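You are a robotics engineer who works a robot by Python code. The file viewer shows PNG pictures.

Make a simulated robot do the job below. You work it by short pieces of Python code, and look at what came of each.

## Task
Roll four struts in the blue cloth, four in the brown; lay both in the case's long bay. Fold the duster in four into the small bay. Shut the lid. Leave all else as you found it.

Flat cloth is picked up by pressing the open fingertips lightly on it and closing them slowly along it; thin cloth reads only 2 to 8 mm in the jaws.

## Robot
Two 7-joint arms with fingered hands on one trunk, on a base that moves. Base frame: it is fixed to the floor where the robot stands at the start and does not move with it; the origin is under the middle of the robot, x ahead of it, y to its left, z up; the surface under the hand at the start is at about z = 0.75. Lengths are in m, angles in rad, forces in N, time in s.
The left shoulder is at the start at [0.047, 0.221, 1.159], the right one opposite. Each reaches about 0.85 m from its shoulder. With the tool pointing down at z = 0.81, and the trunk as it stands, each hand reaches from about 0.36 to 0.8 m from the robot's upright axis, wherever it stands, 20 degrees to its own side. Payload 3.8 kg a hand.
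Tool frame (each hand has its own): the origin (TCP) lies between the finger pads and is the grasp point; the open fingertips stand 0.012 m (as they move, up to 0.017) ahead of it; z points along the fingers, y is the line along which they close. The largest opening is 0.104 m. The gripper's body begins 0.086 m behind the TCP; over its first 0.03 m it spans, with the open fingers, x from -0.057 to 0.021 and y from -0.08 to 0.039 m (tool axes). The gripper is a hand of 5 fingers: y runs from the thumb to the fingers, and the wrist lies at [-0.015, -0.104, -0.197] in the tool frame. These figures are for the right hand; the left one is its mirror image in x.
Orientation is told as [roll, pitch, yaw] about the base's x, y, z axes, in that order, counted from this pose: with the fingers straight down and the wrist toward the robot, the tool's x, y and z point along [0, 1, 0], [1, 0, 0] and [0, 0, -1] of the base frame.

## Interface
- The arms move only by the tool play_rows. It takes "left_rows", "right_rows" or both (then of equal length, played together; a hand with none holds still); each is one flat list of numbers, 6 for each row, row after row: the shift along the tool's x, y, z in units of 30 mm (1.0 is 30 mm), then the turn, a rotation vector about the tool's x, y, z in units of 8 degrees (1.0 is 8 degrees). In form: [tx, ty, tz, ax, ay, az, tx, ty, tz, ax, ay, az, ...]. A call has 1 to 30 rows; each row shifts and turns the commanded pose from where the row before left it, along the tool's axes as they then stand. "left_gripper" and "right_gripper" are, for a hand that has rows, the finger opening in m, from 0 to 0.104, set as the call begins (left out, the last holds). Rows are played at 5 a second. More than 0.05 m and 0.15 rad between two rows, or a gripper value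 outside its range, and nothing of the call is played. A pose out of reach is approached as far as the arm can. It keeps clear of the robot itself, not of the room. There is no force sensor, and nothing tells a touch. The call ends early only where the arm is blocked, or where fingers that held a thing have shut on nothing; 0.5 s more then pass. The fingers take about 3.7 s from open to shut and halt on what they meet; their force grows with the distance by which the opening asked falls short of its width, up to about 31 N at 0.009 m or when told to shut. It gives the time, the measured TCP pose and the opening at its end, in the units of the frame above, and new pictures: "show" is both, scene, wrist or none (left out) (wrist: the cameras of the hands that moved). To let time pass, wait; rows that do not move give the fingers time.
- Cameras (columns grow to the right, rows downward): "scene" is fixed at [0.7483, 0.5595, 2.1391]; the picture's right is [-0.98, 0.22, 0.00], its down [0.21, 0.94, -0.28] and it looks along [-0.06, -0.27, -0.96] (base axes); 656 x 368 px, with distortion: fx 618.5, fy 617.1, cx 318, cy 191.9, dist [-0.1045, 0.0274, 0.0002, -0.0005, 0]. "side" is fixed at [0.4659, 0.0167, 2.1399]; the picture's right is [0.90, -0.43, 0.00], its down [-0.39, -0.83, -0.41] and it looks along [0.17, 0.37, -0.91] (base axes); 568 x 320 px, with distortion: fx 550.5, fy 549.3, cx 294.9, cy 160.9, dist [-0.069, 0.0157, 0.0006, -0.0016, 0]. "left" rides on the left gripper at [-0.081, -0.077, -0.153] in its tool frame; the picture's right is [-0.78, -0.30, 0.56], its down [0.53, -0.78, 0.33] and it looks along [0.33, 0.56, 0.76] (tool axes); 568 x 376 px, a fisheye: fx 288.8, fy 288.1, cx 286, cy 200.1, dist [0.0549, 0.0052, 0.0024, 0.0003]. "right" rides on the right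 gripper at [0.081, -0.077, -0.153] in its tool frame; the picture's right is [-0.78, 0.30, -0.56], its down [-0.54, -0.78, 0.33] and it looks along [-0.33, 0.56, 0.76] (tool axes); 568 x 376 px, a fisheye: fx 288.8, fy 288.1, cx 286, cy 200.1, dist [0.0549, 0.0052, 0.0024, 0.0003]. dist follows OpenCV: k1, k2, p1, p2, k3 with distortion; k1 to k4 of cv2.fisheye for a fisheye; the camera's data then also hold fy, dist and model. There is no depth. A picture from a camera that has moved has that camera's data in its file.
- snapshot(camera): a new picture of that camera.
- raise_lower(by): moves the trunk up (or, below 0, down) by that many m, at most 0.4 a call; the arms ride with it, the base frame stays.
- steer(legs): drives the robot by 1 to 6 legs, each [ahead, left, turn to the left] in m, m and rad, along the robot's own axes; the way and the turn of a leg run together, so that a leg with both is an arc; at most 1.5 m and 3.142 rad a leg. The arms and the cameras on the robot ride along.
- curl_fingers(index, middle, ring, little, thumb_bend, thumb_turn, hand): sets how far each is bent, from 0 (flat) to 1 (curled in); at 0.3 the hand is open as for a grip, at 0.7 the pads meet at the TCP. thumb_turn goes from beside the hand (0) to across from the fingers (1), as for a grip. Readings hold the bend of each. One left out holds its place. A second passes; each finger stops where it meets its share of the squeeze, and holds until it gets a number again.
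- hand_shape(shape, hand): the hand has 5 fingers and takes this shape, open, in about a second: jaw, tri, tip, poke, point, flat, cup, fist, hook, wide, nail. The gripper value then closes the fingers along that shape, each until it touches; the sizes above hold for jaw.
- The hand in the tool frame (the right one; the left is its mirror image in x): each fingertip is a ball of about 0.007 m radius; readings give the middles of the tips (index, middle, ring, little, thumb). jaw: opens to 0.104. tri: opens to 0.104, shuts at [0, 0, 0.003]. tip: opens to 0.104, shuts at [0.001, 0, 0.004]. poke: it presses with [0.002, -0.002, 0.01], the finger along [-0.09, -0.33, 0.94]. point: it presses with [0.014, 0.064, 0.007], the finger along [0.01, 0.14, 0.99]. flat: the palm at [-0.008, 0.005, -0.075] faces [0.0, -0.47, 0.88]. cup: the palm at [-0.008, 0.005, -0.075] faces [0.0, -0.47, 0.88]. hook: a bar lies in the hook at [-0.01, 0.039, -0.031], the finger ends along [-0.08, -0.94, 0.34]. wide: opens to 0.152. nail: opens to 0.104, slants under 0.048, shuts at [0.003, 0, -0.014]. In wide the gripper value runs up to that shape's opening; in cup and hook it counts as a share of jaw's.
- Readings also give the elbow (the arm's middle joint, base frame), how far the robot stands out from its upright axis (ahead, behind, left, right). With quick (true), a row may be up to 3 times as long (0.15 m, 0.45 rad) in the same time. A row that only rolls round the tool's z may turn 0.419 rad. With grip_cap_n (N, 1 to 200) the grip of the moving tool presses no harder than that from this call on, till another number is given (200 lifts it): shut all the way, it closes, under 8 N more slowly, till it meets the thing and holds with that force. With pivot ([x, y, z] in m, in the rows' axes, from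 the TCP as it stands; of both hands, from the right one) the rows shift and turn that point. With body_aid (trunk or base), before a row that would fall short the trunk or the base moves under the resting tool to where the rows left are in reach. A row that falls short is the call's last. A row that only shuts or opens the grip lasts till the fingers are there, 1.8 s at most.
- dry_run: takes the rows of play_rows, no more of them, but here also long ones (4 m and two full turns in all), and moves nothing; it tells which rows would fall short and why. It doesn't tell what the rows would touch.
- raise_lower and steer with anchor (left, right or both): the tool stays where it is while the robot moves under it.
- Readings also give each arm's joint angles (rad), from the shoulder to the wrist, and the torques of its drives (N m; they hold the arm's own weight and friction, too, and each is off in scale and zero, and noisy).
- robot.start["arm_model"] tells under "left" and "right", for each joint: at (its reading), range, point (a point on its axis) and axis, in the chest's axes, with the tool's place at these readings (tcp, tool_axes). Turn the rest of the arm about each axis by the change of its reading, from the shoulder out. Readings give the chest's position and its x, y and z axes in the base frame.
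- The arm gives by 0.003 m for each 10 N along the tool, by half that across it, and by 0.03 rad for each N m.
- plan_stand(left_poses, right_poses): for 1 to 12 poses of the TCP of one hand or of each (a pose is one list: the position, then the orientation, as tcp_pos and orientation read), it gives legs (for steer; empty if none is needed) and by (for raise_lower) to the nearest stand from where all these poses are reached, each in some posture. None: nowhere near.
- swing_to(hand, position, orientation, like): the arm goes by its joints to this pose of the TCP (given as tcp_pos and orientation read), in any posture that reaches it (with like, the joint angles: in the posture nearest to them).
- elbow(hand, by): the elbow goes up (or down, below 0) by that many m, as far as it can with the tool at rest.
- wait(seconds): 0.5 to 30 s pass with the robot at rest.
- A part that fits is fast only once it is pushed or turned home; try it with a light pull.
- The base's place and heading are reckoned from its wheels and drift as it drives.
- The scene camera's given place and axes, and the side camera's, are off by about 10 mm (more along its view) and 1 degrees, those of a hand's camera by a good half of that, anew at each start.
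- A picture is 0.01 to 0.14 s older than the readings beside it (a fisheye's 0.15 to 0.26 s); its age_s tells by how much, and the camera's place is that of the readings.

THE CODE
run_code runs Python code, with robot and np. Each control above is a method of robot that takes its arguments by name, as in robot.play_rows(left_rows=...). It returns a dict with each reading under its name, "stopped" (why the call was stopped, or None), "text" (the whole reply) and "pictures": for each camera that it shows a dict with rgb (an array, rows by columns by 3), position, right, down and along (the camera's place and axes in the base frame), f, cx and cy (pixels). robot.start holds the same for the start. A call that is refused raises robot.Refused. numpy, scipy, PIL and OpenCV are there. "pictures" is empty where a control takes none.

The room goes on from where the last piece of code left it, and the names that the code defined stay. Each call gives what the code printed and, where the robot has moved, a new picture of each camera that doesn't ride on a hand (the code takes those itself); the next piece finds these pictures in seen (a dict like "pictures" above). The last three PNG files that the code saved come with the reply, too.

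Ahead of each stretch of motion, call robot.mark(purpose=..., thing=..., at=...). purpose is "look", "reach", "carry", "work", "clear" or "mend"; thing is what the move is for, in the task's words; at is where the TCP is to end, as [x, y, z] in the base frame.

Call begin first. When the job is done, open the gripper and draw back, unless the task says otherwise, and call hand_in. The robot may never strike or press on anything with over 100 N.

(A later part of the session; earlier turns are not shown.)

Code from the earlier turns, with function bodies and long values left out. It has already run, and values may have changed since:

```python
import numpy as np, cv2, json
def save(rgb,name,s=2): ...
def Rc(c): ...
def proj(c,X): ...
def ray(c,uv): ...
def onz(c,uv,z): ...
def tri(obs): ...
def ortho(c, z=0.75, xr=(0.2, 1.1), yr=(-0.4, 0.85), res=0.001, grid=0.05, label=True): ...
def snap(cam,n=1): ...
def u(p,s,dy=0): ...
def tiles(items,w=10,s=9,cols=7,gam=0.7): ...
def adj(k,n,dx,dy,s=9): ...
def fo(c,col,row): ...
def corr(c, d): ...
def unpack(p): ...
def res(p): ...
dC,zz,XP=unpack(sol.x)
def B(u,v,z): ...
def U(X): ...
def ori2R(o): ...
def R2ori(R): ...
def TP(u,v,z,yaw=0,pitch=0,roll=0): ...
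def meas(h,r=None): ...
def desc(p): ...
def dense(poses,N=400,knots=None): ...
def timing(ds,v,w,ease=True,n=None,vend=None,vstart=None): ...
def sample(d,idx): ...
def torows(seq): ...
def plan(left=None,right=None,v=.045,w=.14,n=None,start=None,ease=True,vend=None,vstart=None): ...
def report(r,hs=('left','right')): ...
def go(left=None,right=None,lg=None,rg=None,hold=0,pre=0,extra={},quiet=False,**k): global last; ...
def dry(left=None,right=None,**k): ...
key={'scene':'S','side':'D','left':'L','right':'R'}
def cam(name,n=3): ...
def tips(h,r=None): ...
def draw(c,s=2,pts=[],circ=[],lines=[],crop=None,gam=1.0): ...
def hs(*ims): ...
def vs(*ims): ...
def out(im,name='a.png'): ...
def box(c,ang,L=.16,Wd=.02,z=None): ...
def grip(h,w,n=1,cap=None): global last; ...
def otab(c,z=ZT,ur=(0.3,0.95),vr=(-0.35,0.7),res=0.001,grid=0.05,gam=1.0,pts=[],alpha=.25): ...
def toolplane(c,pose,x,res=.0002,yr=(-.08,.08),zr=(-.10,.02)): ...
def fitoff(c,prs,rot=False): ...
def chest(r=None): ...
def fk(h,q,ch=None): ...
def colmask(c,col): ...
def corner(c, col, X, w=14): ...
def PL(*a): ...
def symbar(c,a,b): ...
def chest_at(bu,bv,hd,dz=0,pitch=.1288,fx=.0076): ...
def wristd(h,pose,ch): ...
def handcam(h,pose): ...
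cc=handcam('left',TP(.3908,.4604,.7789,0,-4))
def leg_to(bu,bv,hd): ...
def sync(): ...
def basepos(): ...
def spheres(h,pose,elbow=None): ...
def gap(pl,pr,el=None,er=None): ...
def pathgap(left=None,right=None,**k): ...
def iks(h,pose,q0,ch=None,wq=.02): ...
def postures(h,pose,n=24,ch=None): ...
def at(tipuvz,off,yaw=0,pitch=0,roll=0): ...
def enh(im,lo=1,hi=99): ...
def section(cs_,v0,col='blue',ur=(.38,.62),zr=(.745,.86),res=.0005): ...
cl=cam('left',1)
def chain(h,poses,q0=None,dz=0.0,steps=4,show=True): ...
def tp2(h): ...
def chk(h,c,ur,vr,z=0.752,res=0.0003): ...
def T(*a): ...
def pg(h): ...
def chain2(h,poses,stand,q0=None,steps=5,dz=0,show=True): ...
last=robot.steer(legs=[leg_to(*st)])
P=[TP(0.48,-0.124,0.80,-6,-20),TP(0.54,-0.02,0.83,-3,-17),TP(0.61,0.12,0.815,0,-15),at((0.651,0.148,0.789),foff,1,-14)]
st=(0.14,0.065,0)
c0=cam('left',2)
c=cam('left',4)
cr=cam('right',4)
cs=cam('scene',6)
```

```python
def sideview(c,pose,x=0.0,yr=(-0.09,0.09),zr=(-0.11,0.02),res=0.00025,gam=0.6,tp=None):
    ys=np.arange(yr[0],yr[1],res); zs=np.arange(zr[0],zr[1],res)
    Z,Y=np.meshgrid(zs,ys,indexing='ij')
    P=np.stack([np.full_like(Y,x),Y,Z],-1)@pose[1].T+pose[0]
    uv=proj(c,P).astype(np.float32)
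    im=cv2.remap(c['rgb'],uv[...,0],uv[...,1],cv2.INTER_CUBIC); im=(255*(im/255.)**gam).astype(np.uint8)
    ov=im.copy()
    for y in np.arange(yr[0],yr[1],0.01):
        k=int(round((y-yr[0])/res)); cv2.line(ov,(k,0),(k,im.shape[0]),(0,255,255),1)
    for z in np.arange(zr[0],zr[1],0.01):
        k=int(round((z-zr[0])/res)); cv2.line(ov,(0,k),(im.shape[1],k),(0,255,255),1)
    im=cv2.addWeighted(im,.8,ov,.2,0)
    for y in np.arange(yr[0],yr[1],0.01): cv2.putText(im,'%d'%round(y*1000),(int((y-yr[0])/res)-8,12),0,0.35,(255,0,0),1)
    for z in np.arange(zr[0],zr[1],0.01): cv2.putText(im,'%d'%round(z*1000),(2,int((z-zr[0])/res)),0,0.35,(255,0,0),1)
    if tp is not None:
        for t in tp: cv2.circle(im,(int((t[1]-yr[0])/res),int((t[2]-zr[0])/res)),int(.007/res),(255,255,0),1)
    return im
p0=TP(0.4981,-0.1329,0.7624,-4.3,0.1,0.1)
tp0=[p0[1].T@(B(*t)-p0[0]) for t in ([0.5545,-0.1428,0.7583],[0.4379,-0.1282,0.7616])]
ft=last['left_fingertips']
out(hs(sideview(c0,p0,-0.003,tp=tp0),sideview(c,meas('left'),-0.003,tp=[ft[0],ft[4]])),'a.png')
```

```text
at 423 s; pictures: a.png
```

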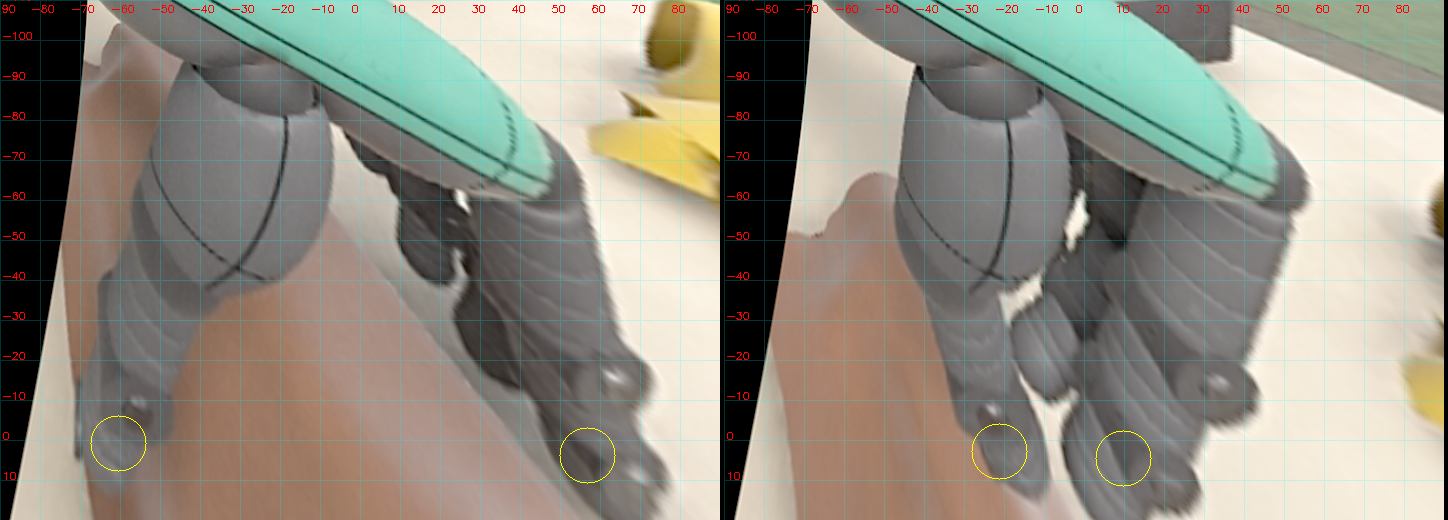

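```python
pics={k:v for k,v in globals().items() if isinstance(v,dict) and 'rgb' in v and 'position' in v}
print({k:(v.get('name'),np.round(U(v['position']),2).tolist()) for k,v in pics.items()})
import glob
print(glob.glob('*.png'),glob.glob('/tmp/*.png')[:40])
ims=[]
for k,v in pics.items():
    if v.get('name') in('left','right'):
        im=cv2.resize(v['rgb'],(426,282)).copy(); cv2.putText(im,k,(5,20),0,0.7,(255,0,0),2); ims.append(im)
rows=[hs(*ims[i:i+4]) for i in range(0,len(ims),4)]
out(vs(*rows),'a.png')
s0=robot.start['pictures']; print(s0.keys())
```

```text
{'v': (None, [0.46, -0.03, 2.14]), 'S0': ('scene', [0.8, 0.48, 2.14]), 'D0': ('side', [0.46, -0.03, 2.14]), 'L0': ('left', [0.37, 0.28, 1.19]), 'R0': ('right', [0.36, 0.11, 1.25]), 'cl': ('left', [0.4, 0.38, 0.95]), 'cs': ('scene', [0.8, 0.48, 2.15]), 'cd': ('side', [0.47, -0.03, 2.14]), 'cl2': ('left', [0.34, 0.38, 0.92]), 'c1': ('left', [0.33, 0.38, 0.92]), 'cc': ('left', [0.3, 0.38, 0.93]), 'cr': ('right', [0.33, -0.32, 1.01]), 'cS': ('scene', [0.8, 0.48, 2.15]), 'cD': ('side', [0.47, -0.03, 2.14]), 'cL': ('left', [0.32, -0.02, 1.0]), 'cR': ('right', [0.32, -0.16, 0.99]), 'cR0': ('right', [0.44, -0.17, 0.95]), 'cL0': ('left', [0.44, -0.08, 0.96]), 'c': ('left', [0.41, -0.18, 1.0]), 'c0': ('left', [0.41, -0.21, 0.92])}
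['o3.png', 't.png', 'a.png', 'c.png', 'scene.png', 'o1.png', 'hands.png', 'o2.png', 'side.png', 'b.png'] []
dict_keys(['scene', 'right', 'left', 'side'])
at 423 s; pictures: a.png
```

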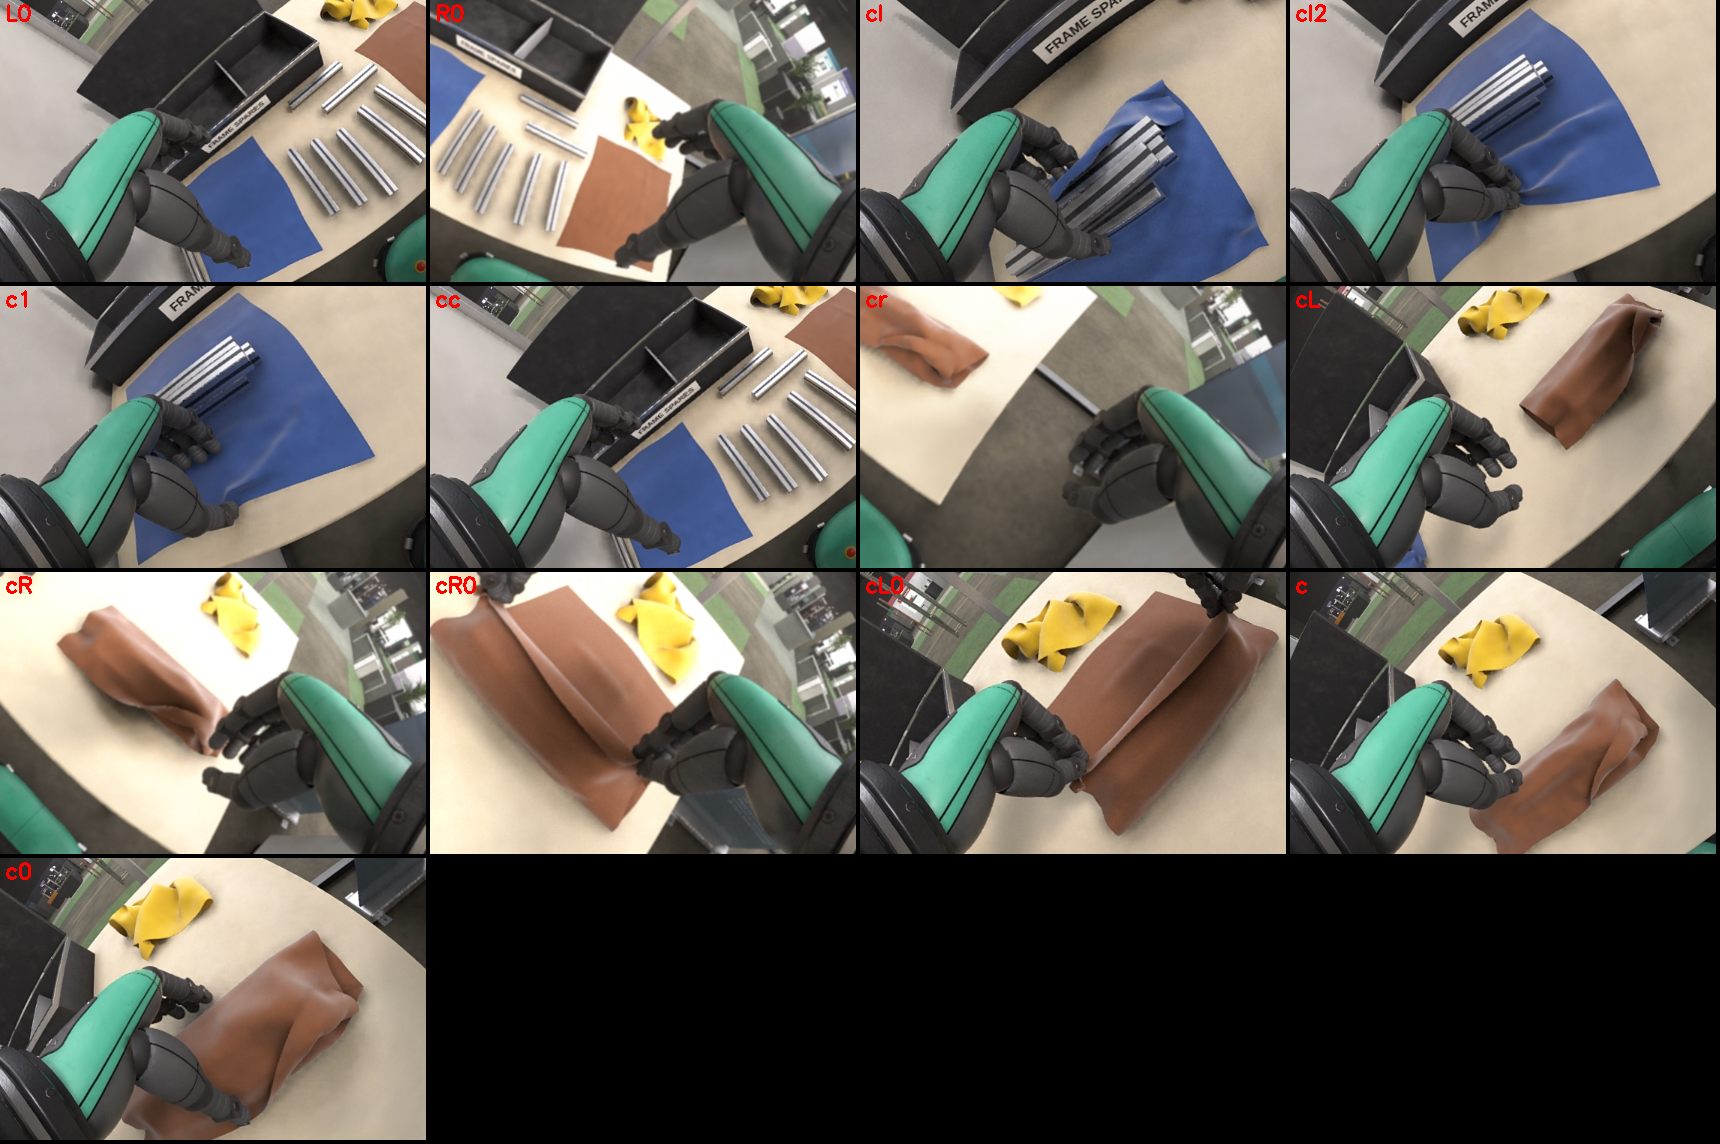

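```python
out(vs(hs(draw(cc,4,crop=(370,160,568,300)),draw(cl,4,crop=(260,130,440,290))),otab(cc,0.76,(0.34,0.7),(-0.05,0.36),0.0006,0.02)),'a.png')
```

```text
at 423 s; pictures: a.png
```

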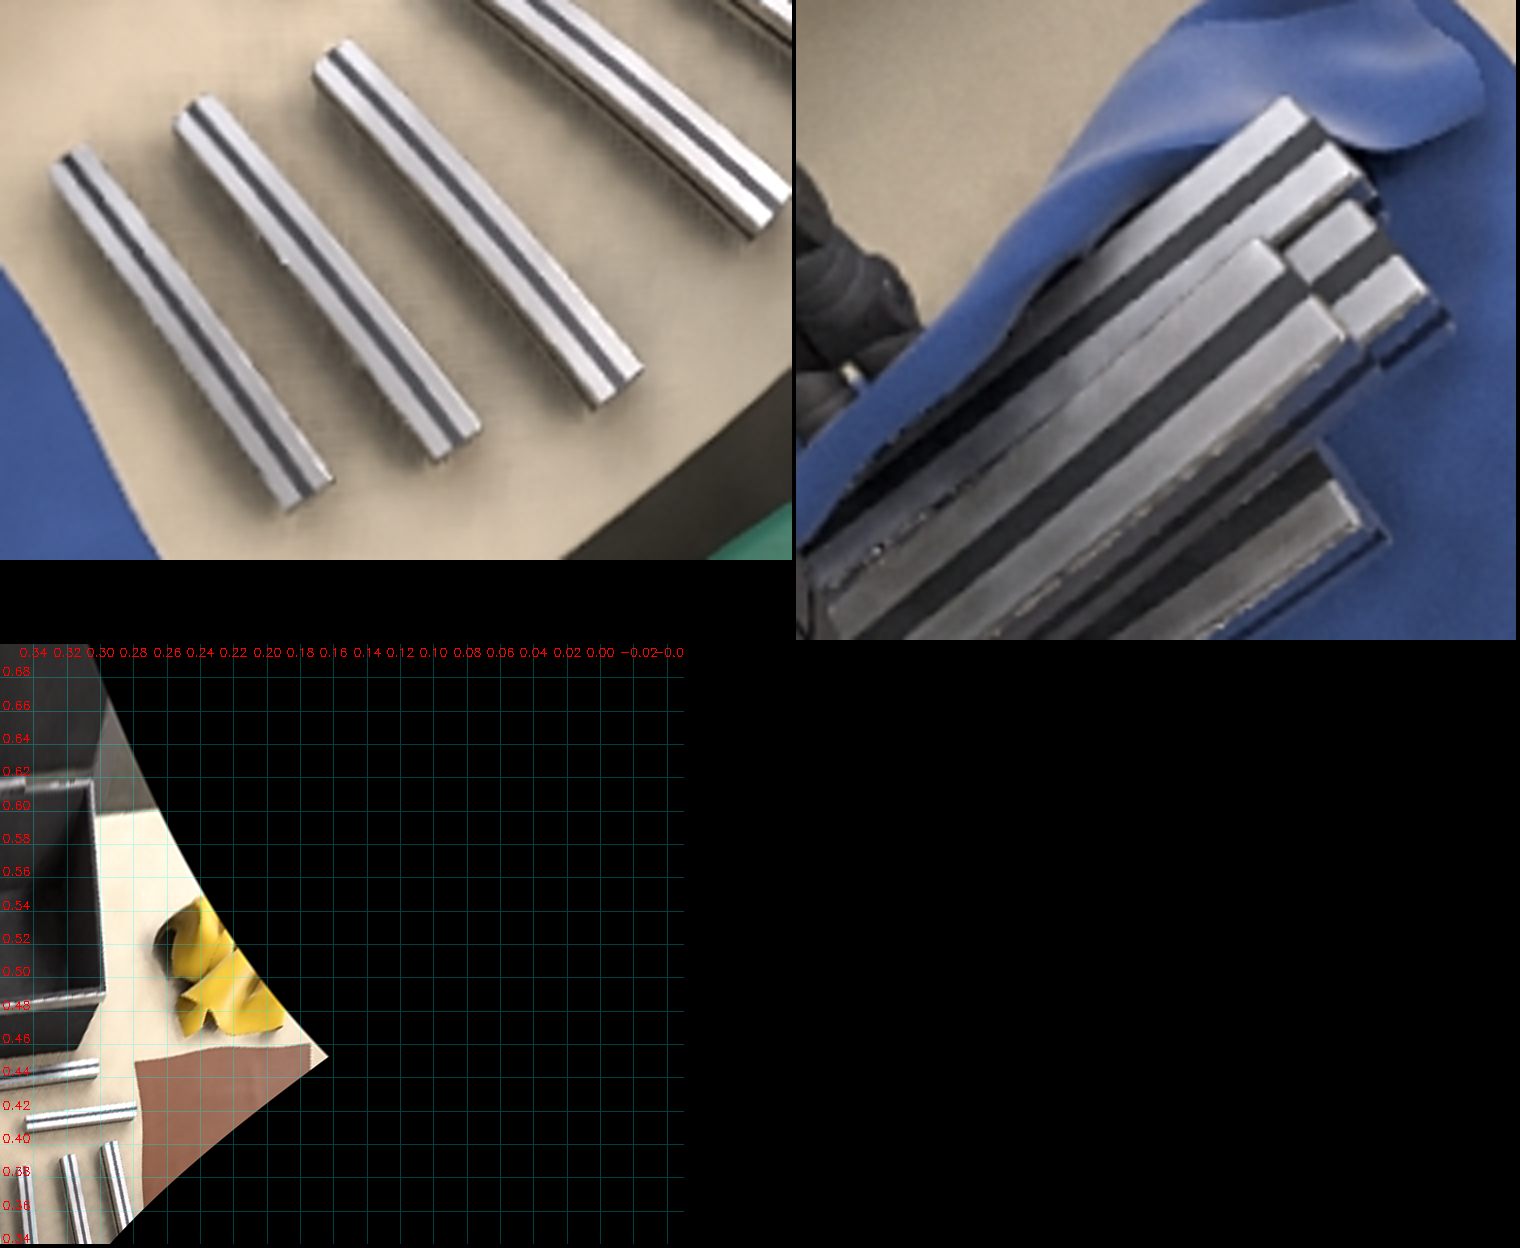

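```python
sync()
st=(0.135,0.065,0)
pl,pr=meas('left'),meas('right')
for s in (0.33,0.66,1.0):
    stt=(0.017+s*0.118,-0.062+s*0.127,-5.9+s*5.9)
    chain2('left',[pl],stt); chain2('right',[pr],stt)
P=[TP(0.49,-0.12,0.83,-1),TP(0.49,-0.12,0.759,-1),TP(0.56,-0.03,0.78,-3),TP(0.605,0.2,0.78,-6.5),TP(0.605,0.44,0.78,-6.5),TP(0.62,0.44,0.88,-6.5),TP(0.82,0.44,0.88,-6.5),TP(0.84,0.44,0.768,-6.5),TP(0.83,0.44,0.87,-6.5),TP(0.6,0.42,0.87,-6),TP(0.48,0.405,0.82,-6.5),TP(0.48,0.405,0.759,-6.5),TP(0.52,0.41,0.83,-6.5),TP(0.65,0.43,0.885,-6.5),TP(0.76,0.44,0.88,-6.5),TP(0.758,0.44,0.768,-6.5)]
chain2('left',P,st)
print([ (round(j['range'][0],2),round(j['range'][1],2)) for j in robot.start['arm_model']['left']['joints']] if 'joints' in robot.start['arm_model']['left'] else robot.start['arm_model']['left'])
print(leg_to(*st))
```

```text
l [ 0.496 -0.105  0.847] err 0.0000 [ 1.19  0.34 -1.44  1.91  0.46 -1.61  1.44] elb [0.373 0.248 1.023]
r [ 0.411 -0.389  0.86 ] err 0.0001 [ 1.06  1.84 -1.36  2.35  0.92 -0.61  0.74] elb [ 0.032 -0.53   1.192]
l [ 0.496 -0.105  0.847] err 0.0000 [ 1.18  0.15 -1.49  1.86  0.43 -1.69  1.5 ] elb [0.406 0.248 1.015]
r [ 0.411 -0.389  0.86 ] err 0.0003 [ 0.98  2.08 -1.42  2.37  1.05 -0.39  0.57] elb [ 0.039 -0.467  1.239]
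l [ 0.496 -0.105  0.847] err 0.0001 [ 1.16 -0.04 -1.54  1.78  0.4  -1.75  1.55] elb [0.432 0.245 1.01 ]
r [ 0.411 -0.389  0.86 ] err 0.0029 [ 0.94  2.28 -1.53  2.33  1.54 -0.2   0.01] elb [ 0.061 -0.397  1.274]
l [ 0.49 -0.12  0.83] err 0.0001 [ 1.12 -0.11 -1.56  1.68  0.35 -1.77  1.63] elb [0.422 0.223 1.001]
l [ 0.49  -0.12   0.759] err 0.0000 [ 1.04 -0.11 -1.67  1.56  0.27 -1.63  1.68] elb [0.407 0.225 0.98 ]
l [ 0.56 -0.03  0.78] err 0.0000 [ 1.14  0.21 -1.59  1.76  0.36 -1.51  1.54] elb [0.428 0.318 1.002]
l [0.605 0.2   0.78 ] err 0.0001 [ 1.18  0.95 -1.57  2.05  0.47 -1.08  1.27] elb [0.351 0.506 1.062]
l [0.605 0.44  0.78 ] err 0.0005 [ 1.21  1.48 -1.6   1.9   0.91 -0.53  0.68] elb [0.232 0.574 1.131]
l [0.62 0.44 0.88] err 0.0001 [ 1.36  1.55 -1.47  1.98  1.18 -0.76  0.48] elb [0.216 0.577 1.15 ]
l [0.82 0.44 0.88] err 0.0004 [ 1.46  0.85 -1.4   1.01  1.41 -0.83  0.05] elb [0.391 0.487 1.112]
l [0.84  0.44  0.768] err 0.0006 [ 1.3   0.56 -1.33  0.5   1.56 -0.66 -0.29] elb [0.427 0.416 1.062]
l [0.83 0.44 0.87] err 0.0004 [ 1.44  0.8  -1.38  0.92  1.43 -0.82 -0.  ] elb [0.401 0.474 1.107]
l [0.6  0.42 0.87] err 0.0004 [ 1.32  1.58 -1.47  2.08  1.07 -0.76  0.61] elb [0.208 0.578 1.151]
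l [0.48  0.405 0.82 ] err 0.0002 [ 1.22  1.87 -1.7   2.4   0.64 -0.57  0.91] elb [0.13  0.574 1.181]
l [0.48  0.405 0.759] err 0.0002 [ 1.22  1.72 -1.88  2.27  0.32 -0.51  1.17] elb [0.163 0.579 1.158]
l [0.52 0.41 0.83] err 0.0002 [ 1.28  1.77 -1.65  2.3   0.79 -0.62  0.8 ] elb [0.156 0.578 1.168]
l [0.65  0.43  0.885] err 0.0002 [ 1.42  1.45 -1.49  1.9   1.19 -0.8   0.48] elb [0.245 0.572 1.143]
l [0.76 0.44 0.88] err 0.0001 [ 1.45  1.09 -1.46  1.39  1.33 -0.81  0.25] elb [0.338 0.532 1.122]
l [0.758 0.44  0.768] err 0.0000 [ 1.28  0.99 -1.52  1.22  1.3  -0.57  0.23] elb [0.352 0.513 1.084]
{'at': [-0.25621, 1.20724, 0.81559, 2.20575, 1.28037, -1.49173, 0.35151], 'range': [[-1.15192, 2.96706], [-0.40143, 2.56563], [-2.56563, 2.56563], [0.03491, 2.51327], [-2.86234, 2.86234], [-2.00713, 2.00713], [-3.00197, 3.00197]], 'point': [[0.0397, 0.1519, 0.0003], [0.0397, 0.221, 0.0003], [0.0318, 0.3028, -0.0299], [0.0381, 0.5016, -0.0858], [0.1268, 0.4921, -0.0231], [0.2888, 0.4149, 0.1094], [0.327, 0.4148, 0.0699]], 'axis': [[0.0, -1.0, -0.0001], [0.9674, 0.0, -0.2532], [0.0901, -0.9347, 0.344], [0.5423, -0.2437, -0.8041], [-0.726, 0.3459, -0.5944], [-0.25, -0.9379, -0.2405], [-0.696, 0.0014, 0.7181]], 'slides': [False, False, False, False, False, False, False], 'tcp': [0.4168, 0.3997, -0.0734], 'tool_axes': [[0.003, 1.0, 0.0009], [0.9923, -0.0031, 0.1237], [0.1237, 0.0005, -0.9923]]}
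[0.1113476202559548, 0.13320212809358098, 0.10355947947404728]
at 423 s; pictures: none, as the robot has not moved
```

```python
robot.mark(purpose='mend',thing='brown roll',at=[float(x) for x in B(0.480,-0.117,0.759)])
last=robot.curl_fingers(index=.31,middle=.31,ring=.31,little=.34,thumb_bend=.5,thumb_turn=1.0,hand='left')
print(last['time_s'],last['left_fingertips'],last['left_bend'])
go(left=[TP(0.480,-0.118,0.815,-1,-0.7)],n=5,extra={'grip_cap_n':200})
print(last['left_fingertips'],last['left_bend']); print([U(t).round(4) for t in tips('left')])
c=cam('left',3)
out(hs(draw(c,1.5),chk('left',c,(0.40,0.6),(-0.26,0.02),z=0.765,res=0.0004)),'a.png')
```

```text
423.9 [[-0.006, 0.0279, 0.0074], [0.0111, 0.0274, 0.0081], [0.0261, 0.0354, 0.0055], [0.0419, 0.0501, -0.0149], [0.0, -0.0338, 0.0032]] [0.48, 0.52, 0.47, 0.37, 0.51, 1.0]
rows 5 t=425.9 stopped=None
  left uvz [ 0.4805 -0.1175  0.8152] yaw -1.1 pitch -0.6 roll -0.1 | err(mm) [0.5 0.5 0.2] w 0.0765 elbow [0.331 0.227 1.013] q [1.131, 0.436, -1.445, 1.895, 0.393, -1.559, 1.491]
[[-0.006, 0.0578, 0.0023], [0.0109, 0.0587, 0.0037], [0.0273, 0.058, -0.0006], [0.0428, 0.0543, -0.0173], [0.0, -0.0338, 0.0032]] [0.31, 0.31, 0.31, 0.34, 0.51, 0.99]
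[array([ 0.5382, -0.1246,  0.8135]), array([ 0.5394, -0.1077,  0.8121]), array([ 0.539 , -0.0913,  0.8163]), array([ 0.5355, -0.0757,  0.833 ]), array([ 0.4467, -0.1168,  0.8117])]
at 426 s; pictures: scene, side, a.png
```

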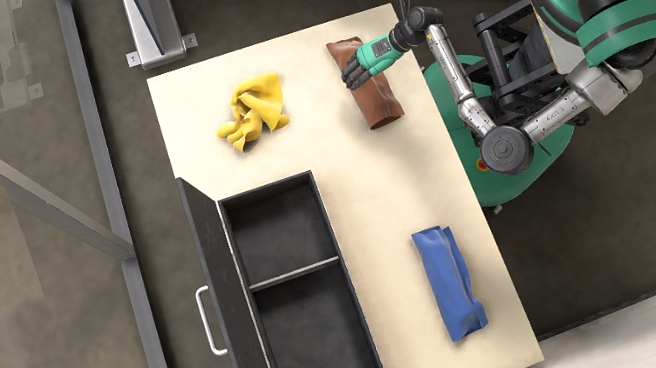

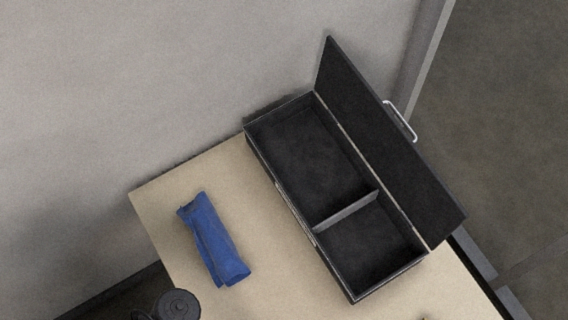

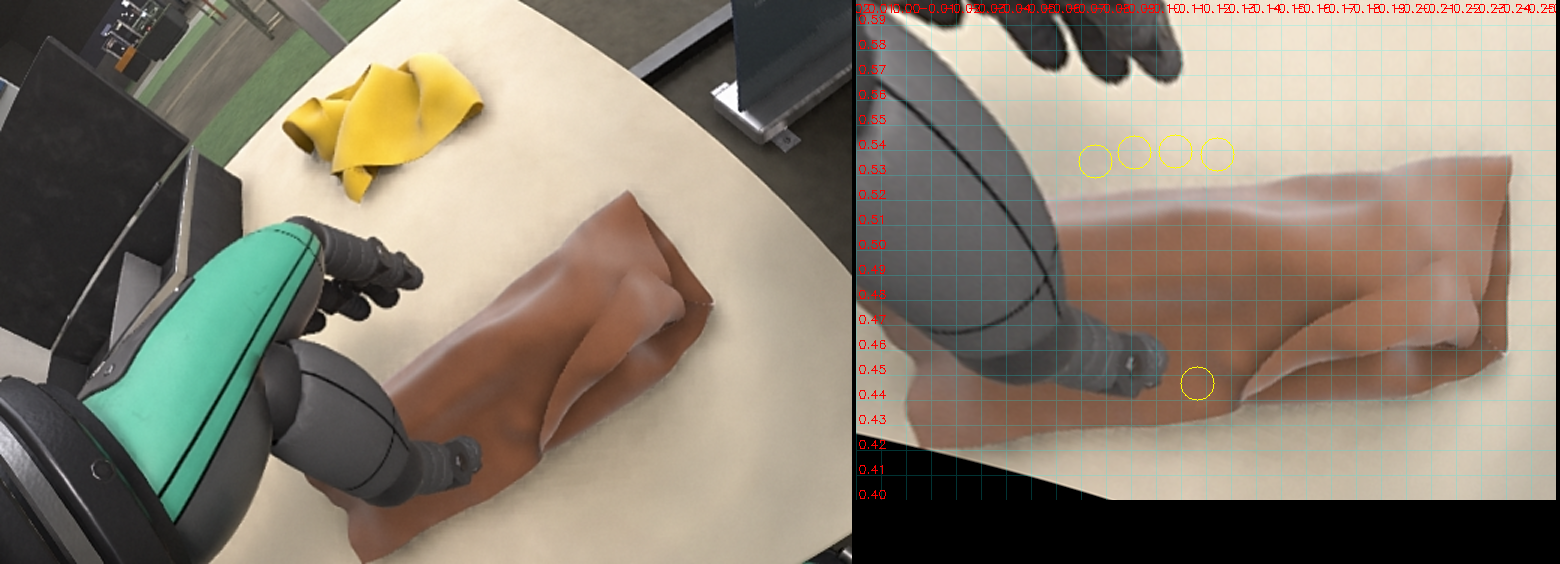

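```python
go(left=[TP(0.4775,-0.118,0.7585,-1,-0.3)],n=7)
print(last['left_fingertips'],last['left_bend']); print([U(t).round(4) for t in tips('left')])
c=cam('left',3); cr=cam('right',3)
out(hs(draw(c,1.5),draw(cr,3,crop=(0,0,260,170))),'a.png')
```

```text
rows 7 t=427.6 stopped=None
  left uvz [ 0.4787 -0.1178  0.7614] yaw -1.1 pitch -0.6 roll -0.2 | err(mm) [1.2 0.2 2.9] w 0.0765 elbow [0.322 0.224 0.996] q [1.07, 0.422, -1.513, 1.806, 0.309, -1.456, 1.532]
[[-0.006, 0.0578, 0.0023], [0.0109, 0.0587, 0.0037], [0.0273, 0.058, -0.0006], [0.0428, 0.0543, -0.0173], [0.0, -0.0338, 0.0032]] [0.31, 0.31, 0.31, 0.34, 0.51, 0.99]
[array([ 0.5364, -0.1249,  0.7597]), array([ 0.5376, -0.108 ,  0.7582]), array([ 0.5372, -0.0916,  0.7625]), array([ 0.5336, -0.076 ,  0.7791]), array([ 0.4449, -0.1171,  0.7579])]
at 428 s; pictures: scene, side, a.png
```

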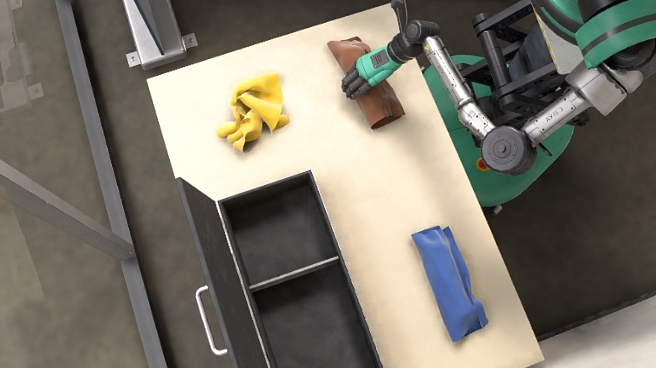

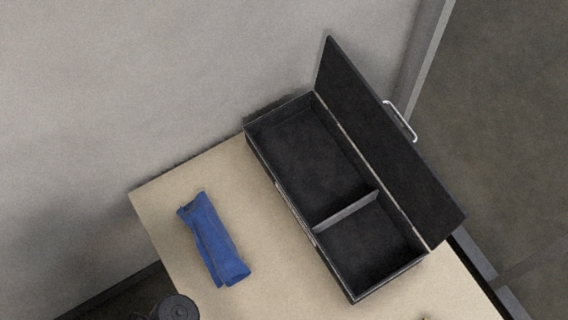

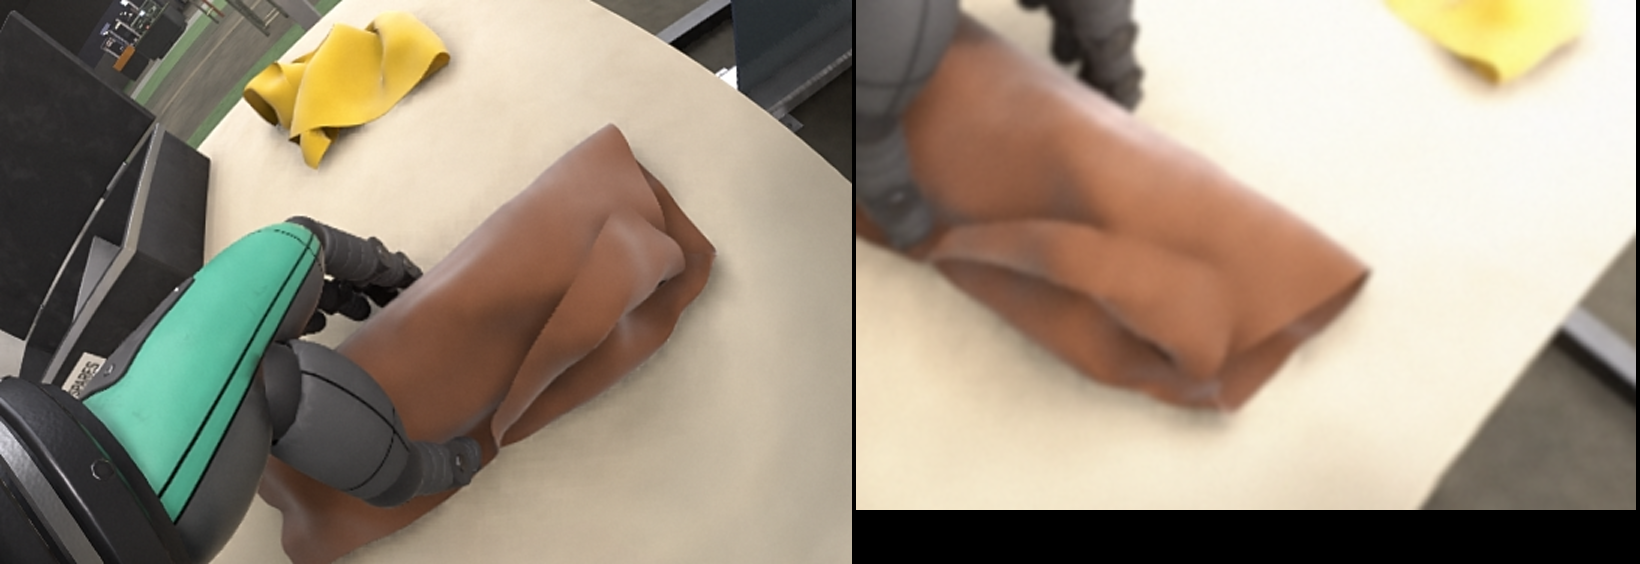

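```python
last=robot.curl_fingers(index=.72,middle=.72,ring=.72,little=.55,thumb_bend=.7,hand='left')
print(last['time_s'],last['left_fingertips'],last['left_bend'])
last=robot.play_rows(left_rows=[0.]*6*4); report(last,('left',)); print(last['left_fingertips'],last['left_bend'])
print([U(t).round(4) for t in tips('left')])
c=cam('left',3); cr=cam('right',3); cg=c
out(hs(draw(c,1.5),draw(cr,3,crop=(0,0,260,170))),'a.png')
```

```text
428.9 [[-0.0106, 0.0376, 0.0067], [0.0126, 0.0376, 0.0068], [0.0313, 0.0349, 0.003], [0.0427, 0.0316, -0.0111], [0.0033, -0.0365, 0.0068]] [0.44, 0.46, 0.48, 0.53, 0.35, 1.0]
t=430.3 stopped=None
  left uvz [ 0.4784 -0.118   0.763 ] yaw -1.2 pitch -0.5 roll -0.2 | err(mm) [ 0.9 -0.   4.5] w 0.0573 elbow [0.322 0.224 0.996] q [1.072, 0.422, -1.51, 1.806, 0.314, -1.457, 1.529]
[[-0.0067, 0.0328, 0.0071], [0.013, 0.0338, 0.0064], [0.0307, 0.0304, 0.003], [0.0425, 0.0322, -0.0133], [0.0008, -0.039, 0.0065]] [0.48, 0.49, 0.51, 0.53, 0.34, 1.0]
[array([ 0.5111, -0.1255,  0.7562]), array([ 0.5126, -0.1058,  0.7568]), array([ 0.5095, -0.088 ,  0.7601]), array([ 0.5114, -0.0762,  0.7764]), array([ 0.4395, -0.1164,  0.7562])]
at 431 s; pictures: scene, side, a.png
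```

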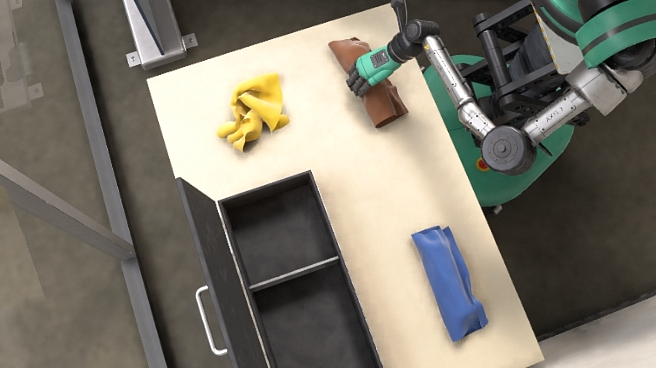

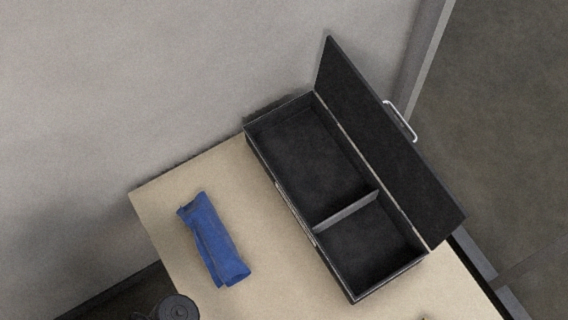

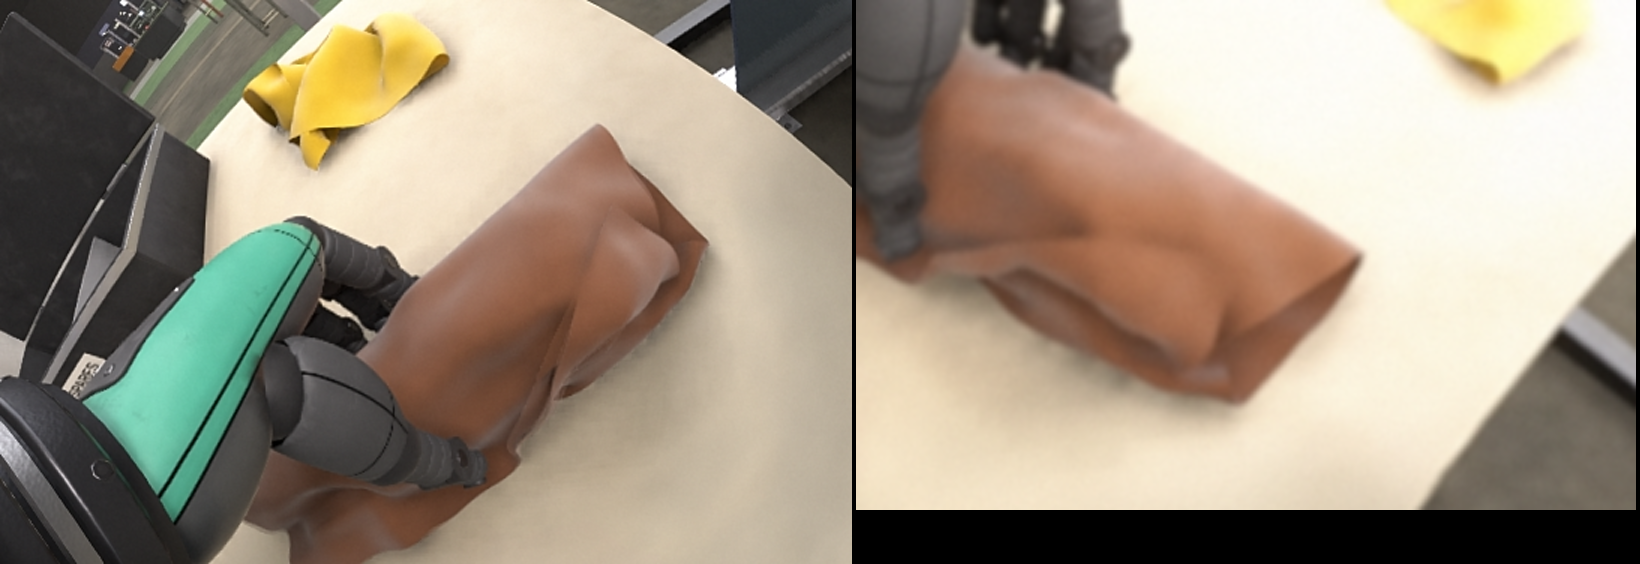

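```python
cs=cam('scene',4); top0=otab(cs,0.765,(0.38,0.62),(-0.3,0.16),0.0006,0.02)
robot.mark(purpose='carry',thing='brown roll',at=[float(x) for x in B(0.49,0.0,0.785)])
r1=go(left=[TP(0.479,-0.115,0.783,-1.5,-0.3)],n=4,extra={'show':'wrist'})
print(last['left_fingertips'],last['left_bend'])
r2=go(left=[TP(0.49,0.0,0.785,-12,-0.3)],n=7,extra={'show':'wrist'})
print(last['left_fingertips'],last['left_bend'])
w1=r1['pictures']['left']; w2=r2['pictures']['left']
cs=cam('scene',1)
out(vs(hs(draw(w1,1.5),draw(w2,1.5)),hs(top0,otab(cs,0.785,(0.38,0.62),(-0.3,0.16),0.0006,0.02))),'a.png')
```

```text
rows 4 t=434.1 stopped=None
  left uvz [ 0.4799 -0.114   0.7831] yaw -1.6 pitch -0.2 roll -0.1 | err(mm) [0.9 1.  0.1] w 0.0579 elbow [0.325 0.229 1.002] q [1.091, 0.445, -1.478, 1.855, 0.349, -1.492, 1.499]
[[-0.0087, 0.0323, 0.0057], [0.0118, 0.0308, 0.0059], [0.0307, 0.0317, 0.002], [0.0426, 0.0299, -0.012], [0.005, -0.0399, 0.0049]] [0.49, 0.51, 0.51, 0.54, 0.34, 1.0]
rows 7 t=435.9 stopped=None
  left uvz [0.4903 0.001  0.7853] yaw -12.0 pitch -0.2 roll -0.2 | err(mm) [0.3 1.  0.3] w 0.0582 elbow [0.282 0.343 1.046] q [1.112, 0.885, -1.491, 2.066, 0.438, -1.166, 1.278]
[[-0.0087, 0.0323, 0.0057], [0.0118, 0.0308, 0.0059], [0.0303, 0.0312, 0.0027], [0.0426, 0.0299, -0.012], [0.0072, -0.0398, 0.005]] [0.49, 0.5, 0.5, 0.54, 0.34, 1.0]
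at 436 s; pictures: scene, side, a.png
```

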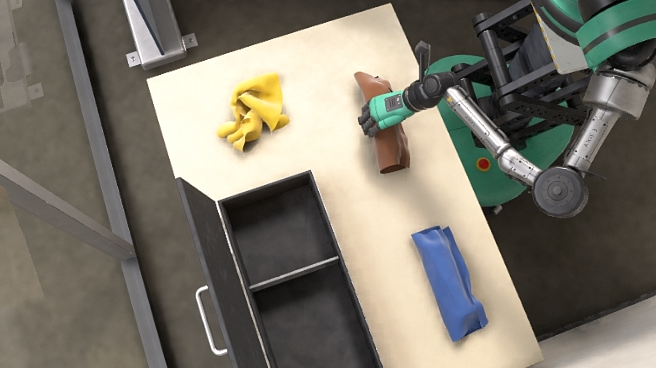

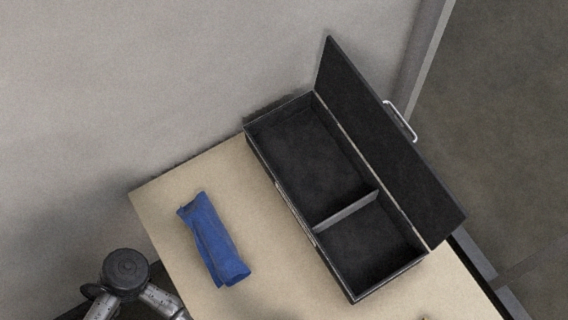

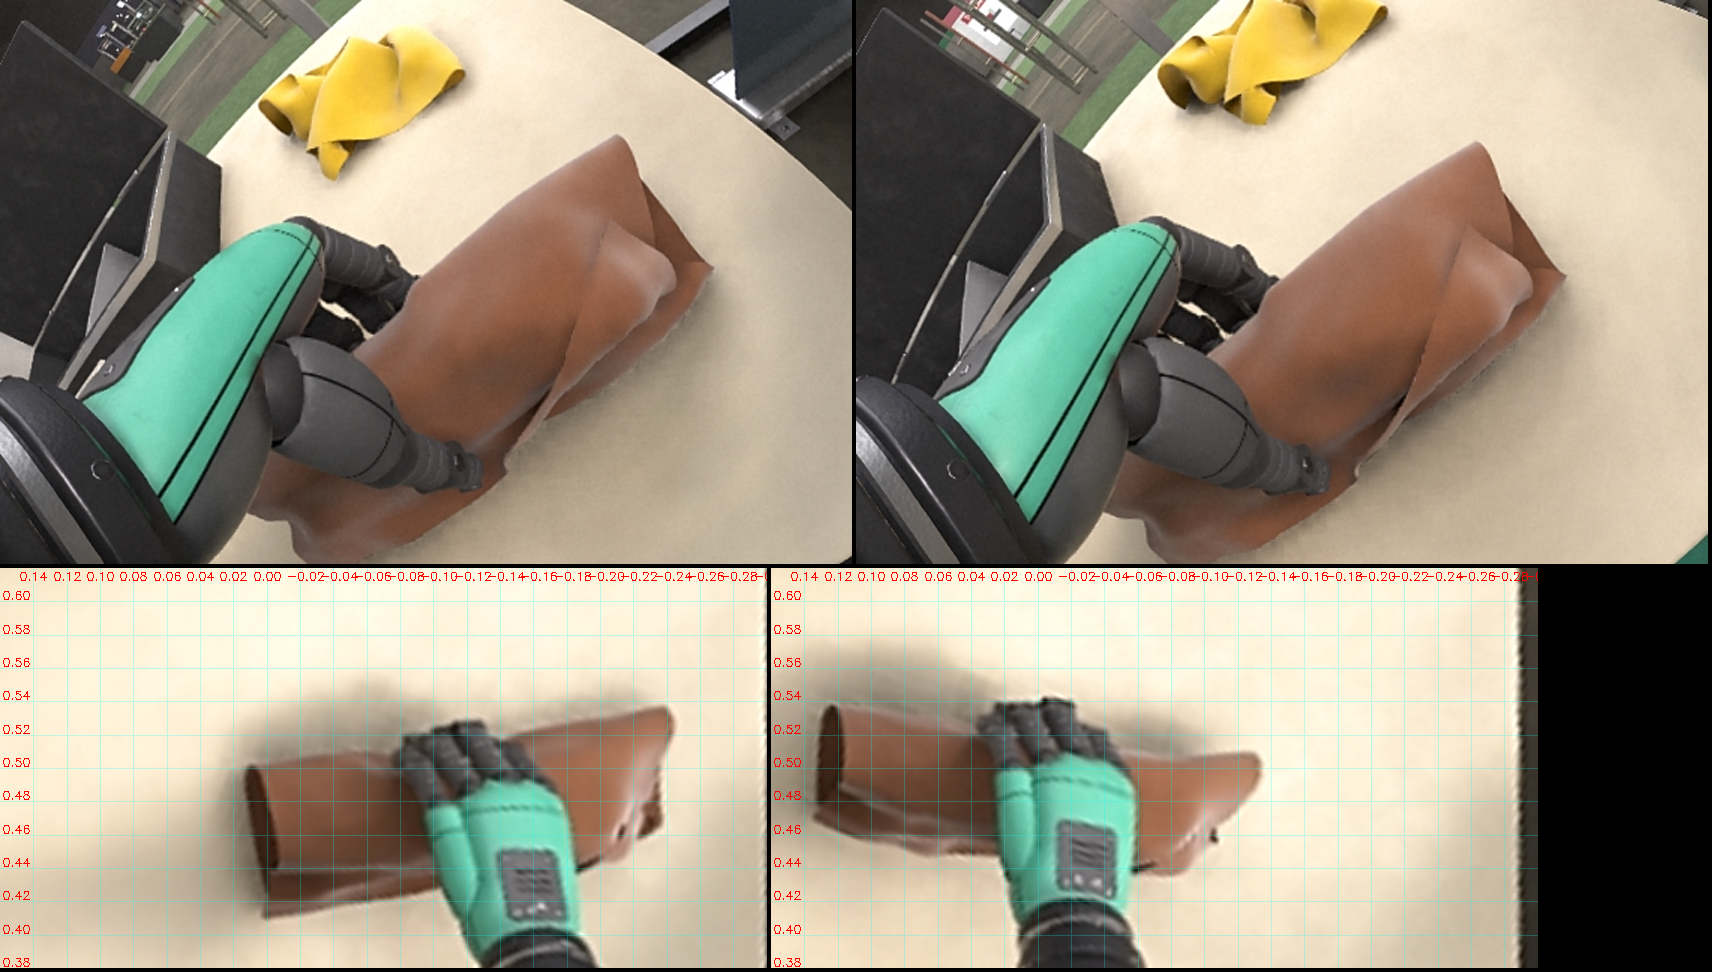

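```python
last=robot.steer(legs=[leg_to(0.135,0.065,0)]); sync(); basepos(); report(last)
print(last['left_fingertips'],last['left_bend'])
w3=cam('left',1); cs=corr(last['pictures']['scene'],dC[key['scene']]) if False else cam('scene',1)
out(vs(hs(draw(w2,1.5),draw(w3,1.5)),hs(otab(cs,0.785,(0.45,0.75),(0.0,0.45),0.0006,0.02),cv2.addWeighted(draw(w2,1.5),.5,draw(w3,1.5),.5,0))),'a.png')
```

```text
base [0.1369 0.0613] heading 0.1 chest [0.1342, 0.0767, 1.164] stands out [0.53, 0.35, 0.49, 0.58]
t=443.1 stopped=None
  left uvz [0.5982 0.1716 0.7854] yaw -6.0 pitch -0.2 roll -0.1 | err(mm) [0. 0. 0.] w 0.0582 elbow [0.356 0.49  1.046] q [1.112, 0.883, -1.489, 2.065, 0.44, -1.168, 1.279]
  right uvz [ 0.5595 -0.2247  0.8597] yaw 9.8 pitch -0.1 roll -0.1 | err(mm) [0. 0. 0.] w 0.0168 elbow [ 0.209 -0.45   1.149] q [1.089, 1.569, -1.312, 2.29, 0.855, -0.806, 0.827]
[[-0.0087, 0.0323, 0.0057], [0.0118, 0.0308, 0.0059], [0.0303, 0.0312, 0.0027], [0.0426, 0.0299, -0.012], [0.0072, -0.0398, 0.005]] [0.49, 0.5, 0.5, 0.54, 0.34, 1.0]
at 443 s; pictures: scene, side, a.png
```

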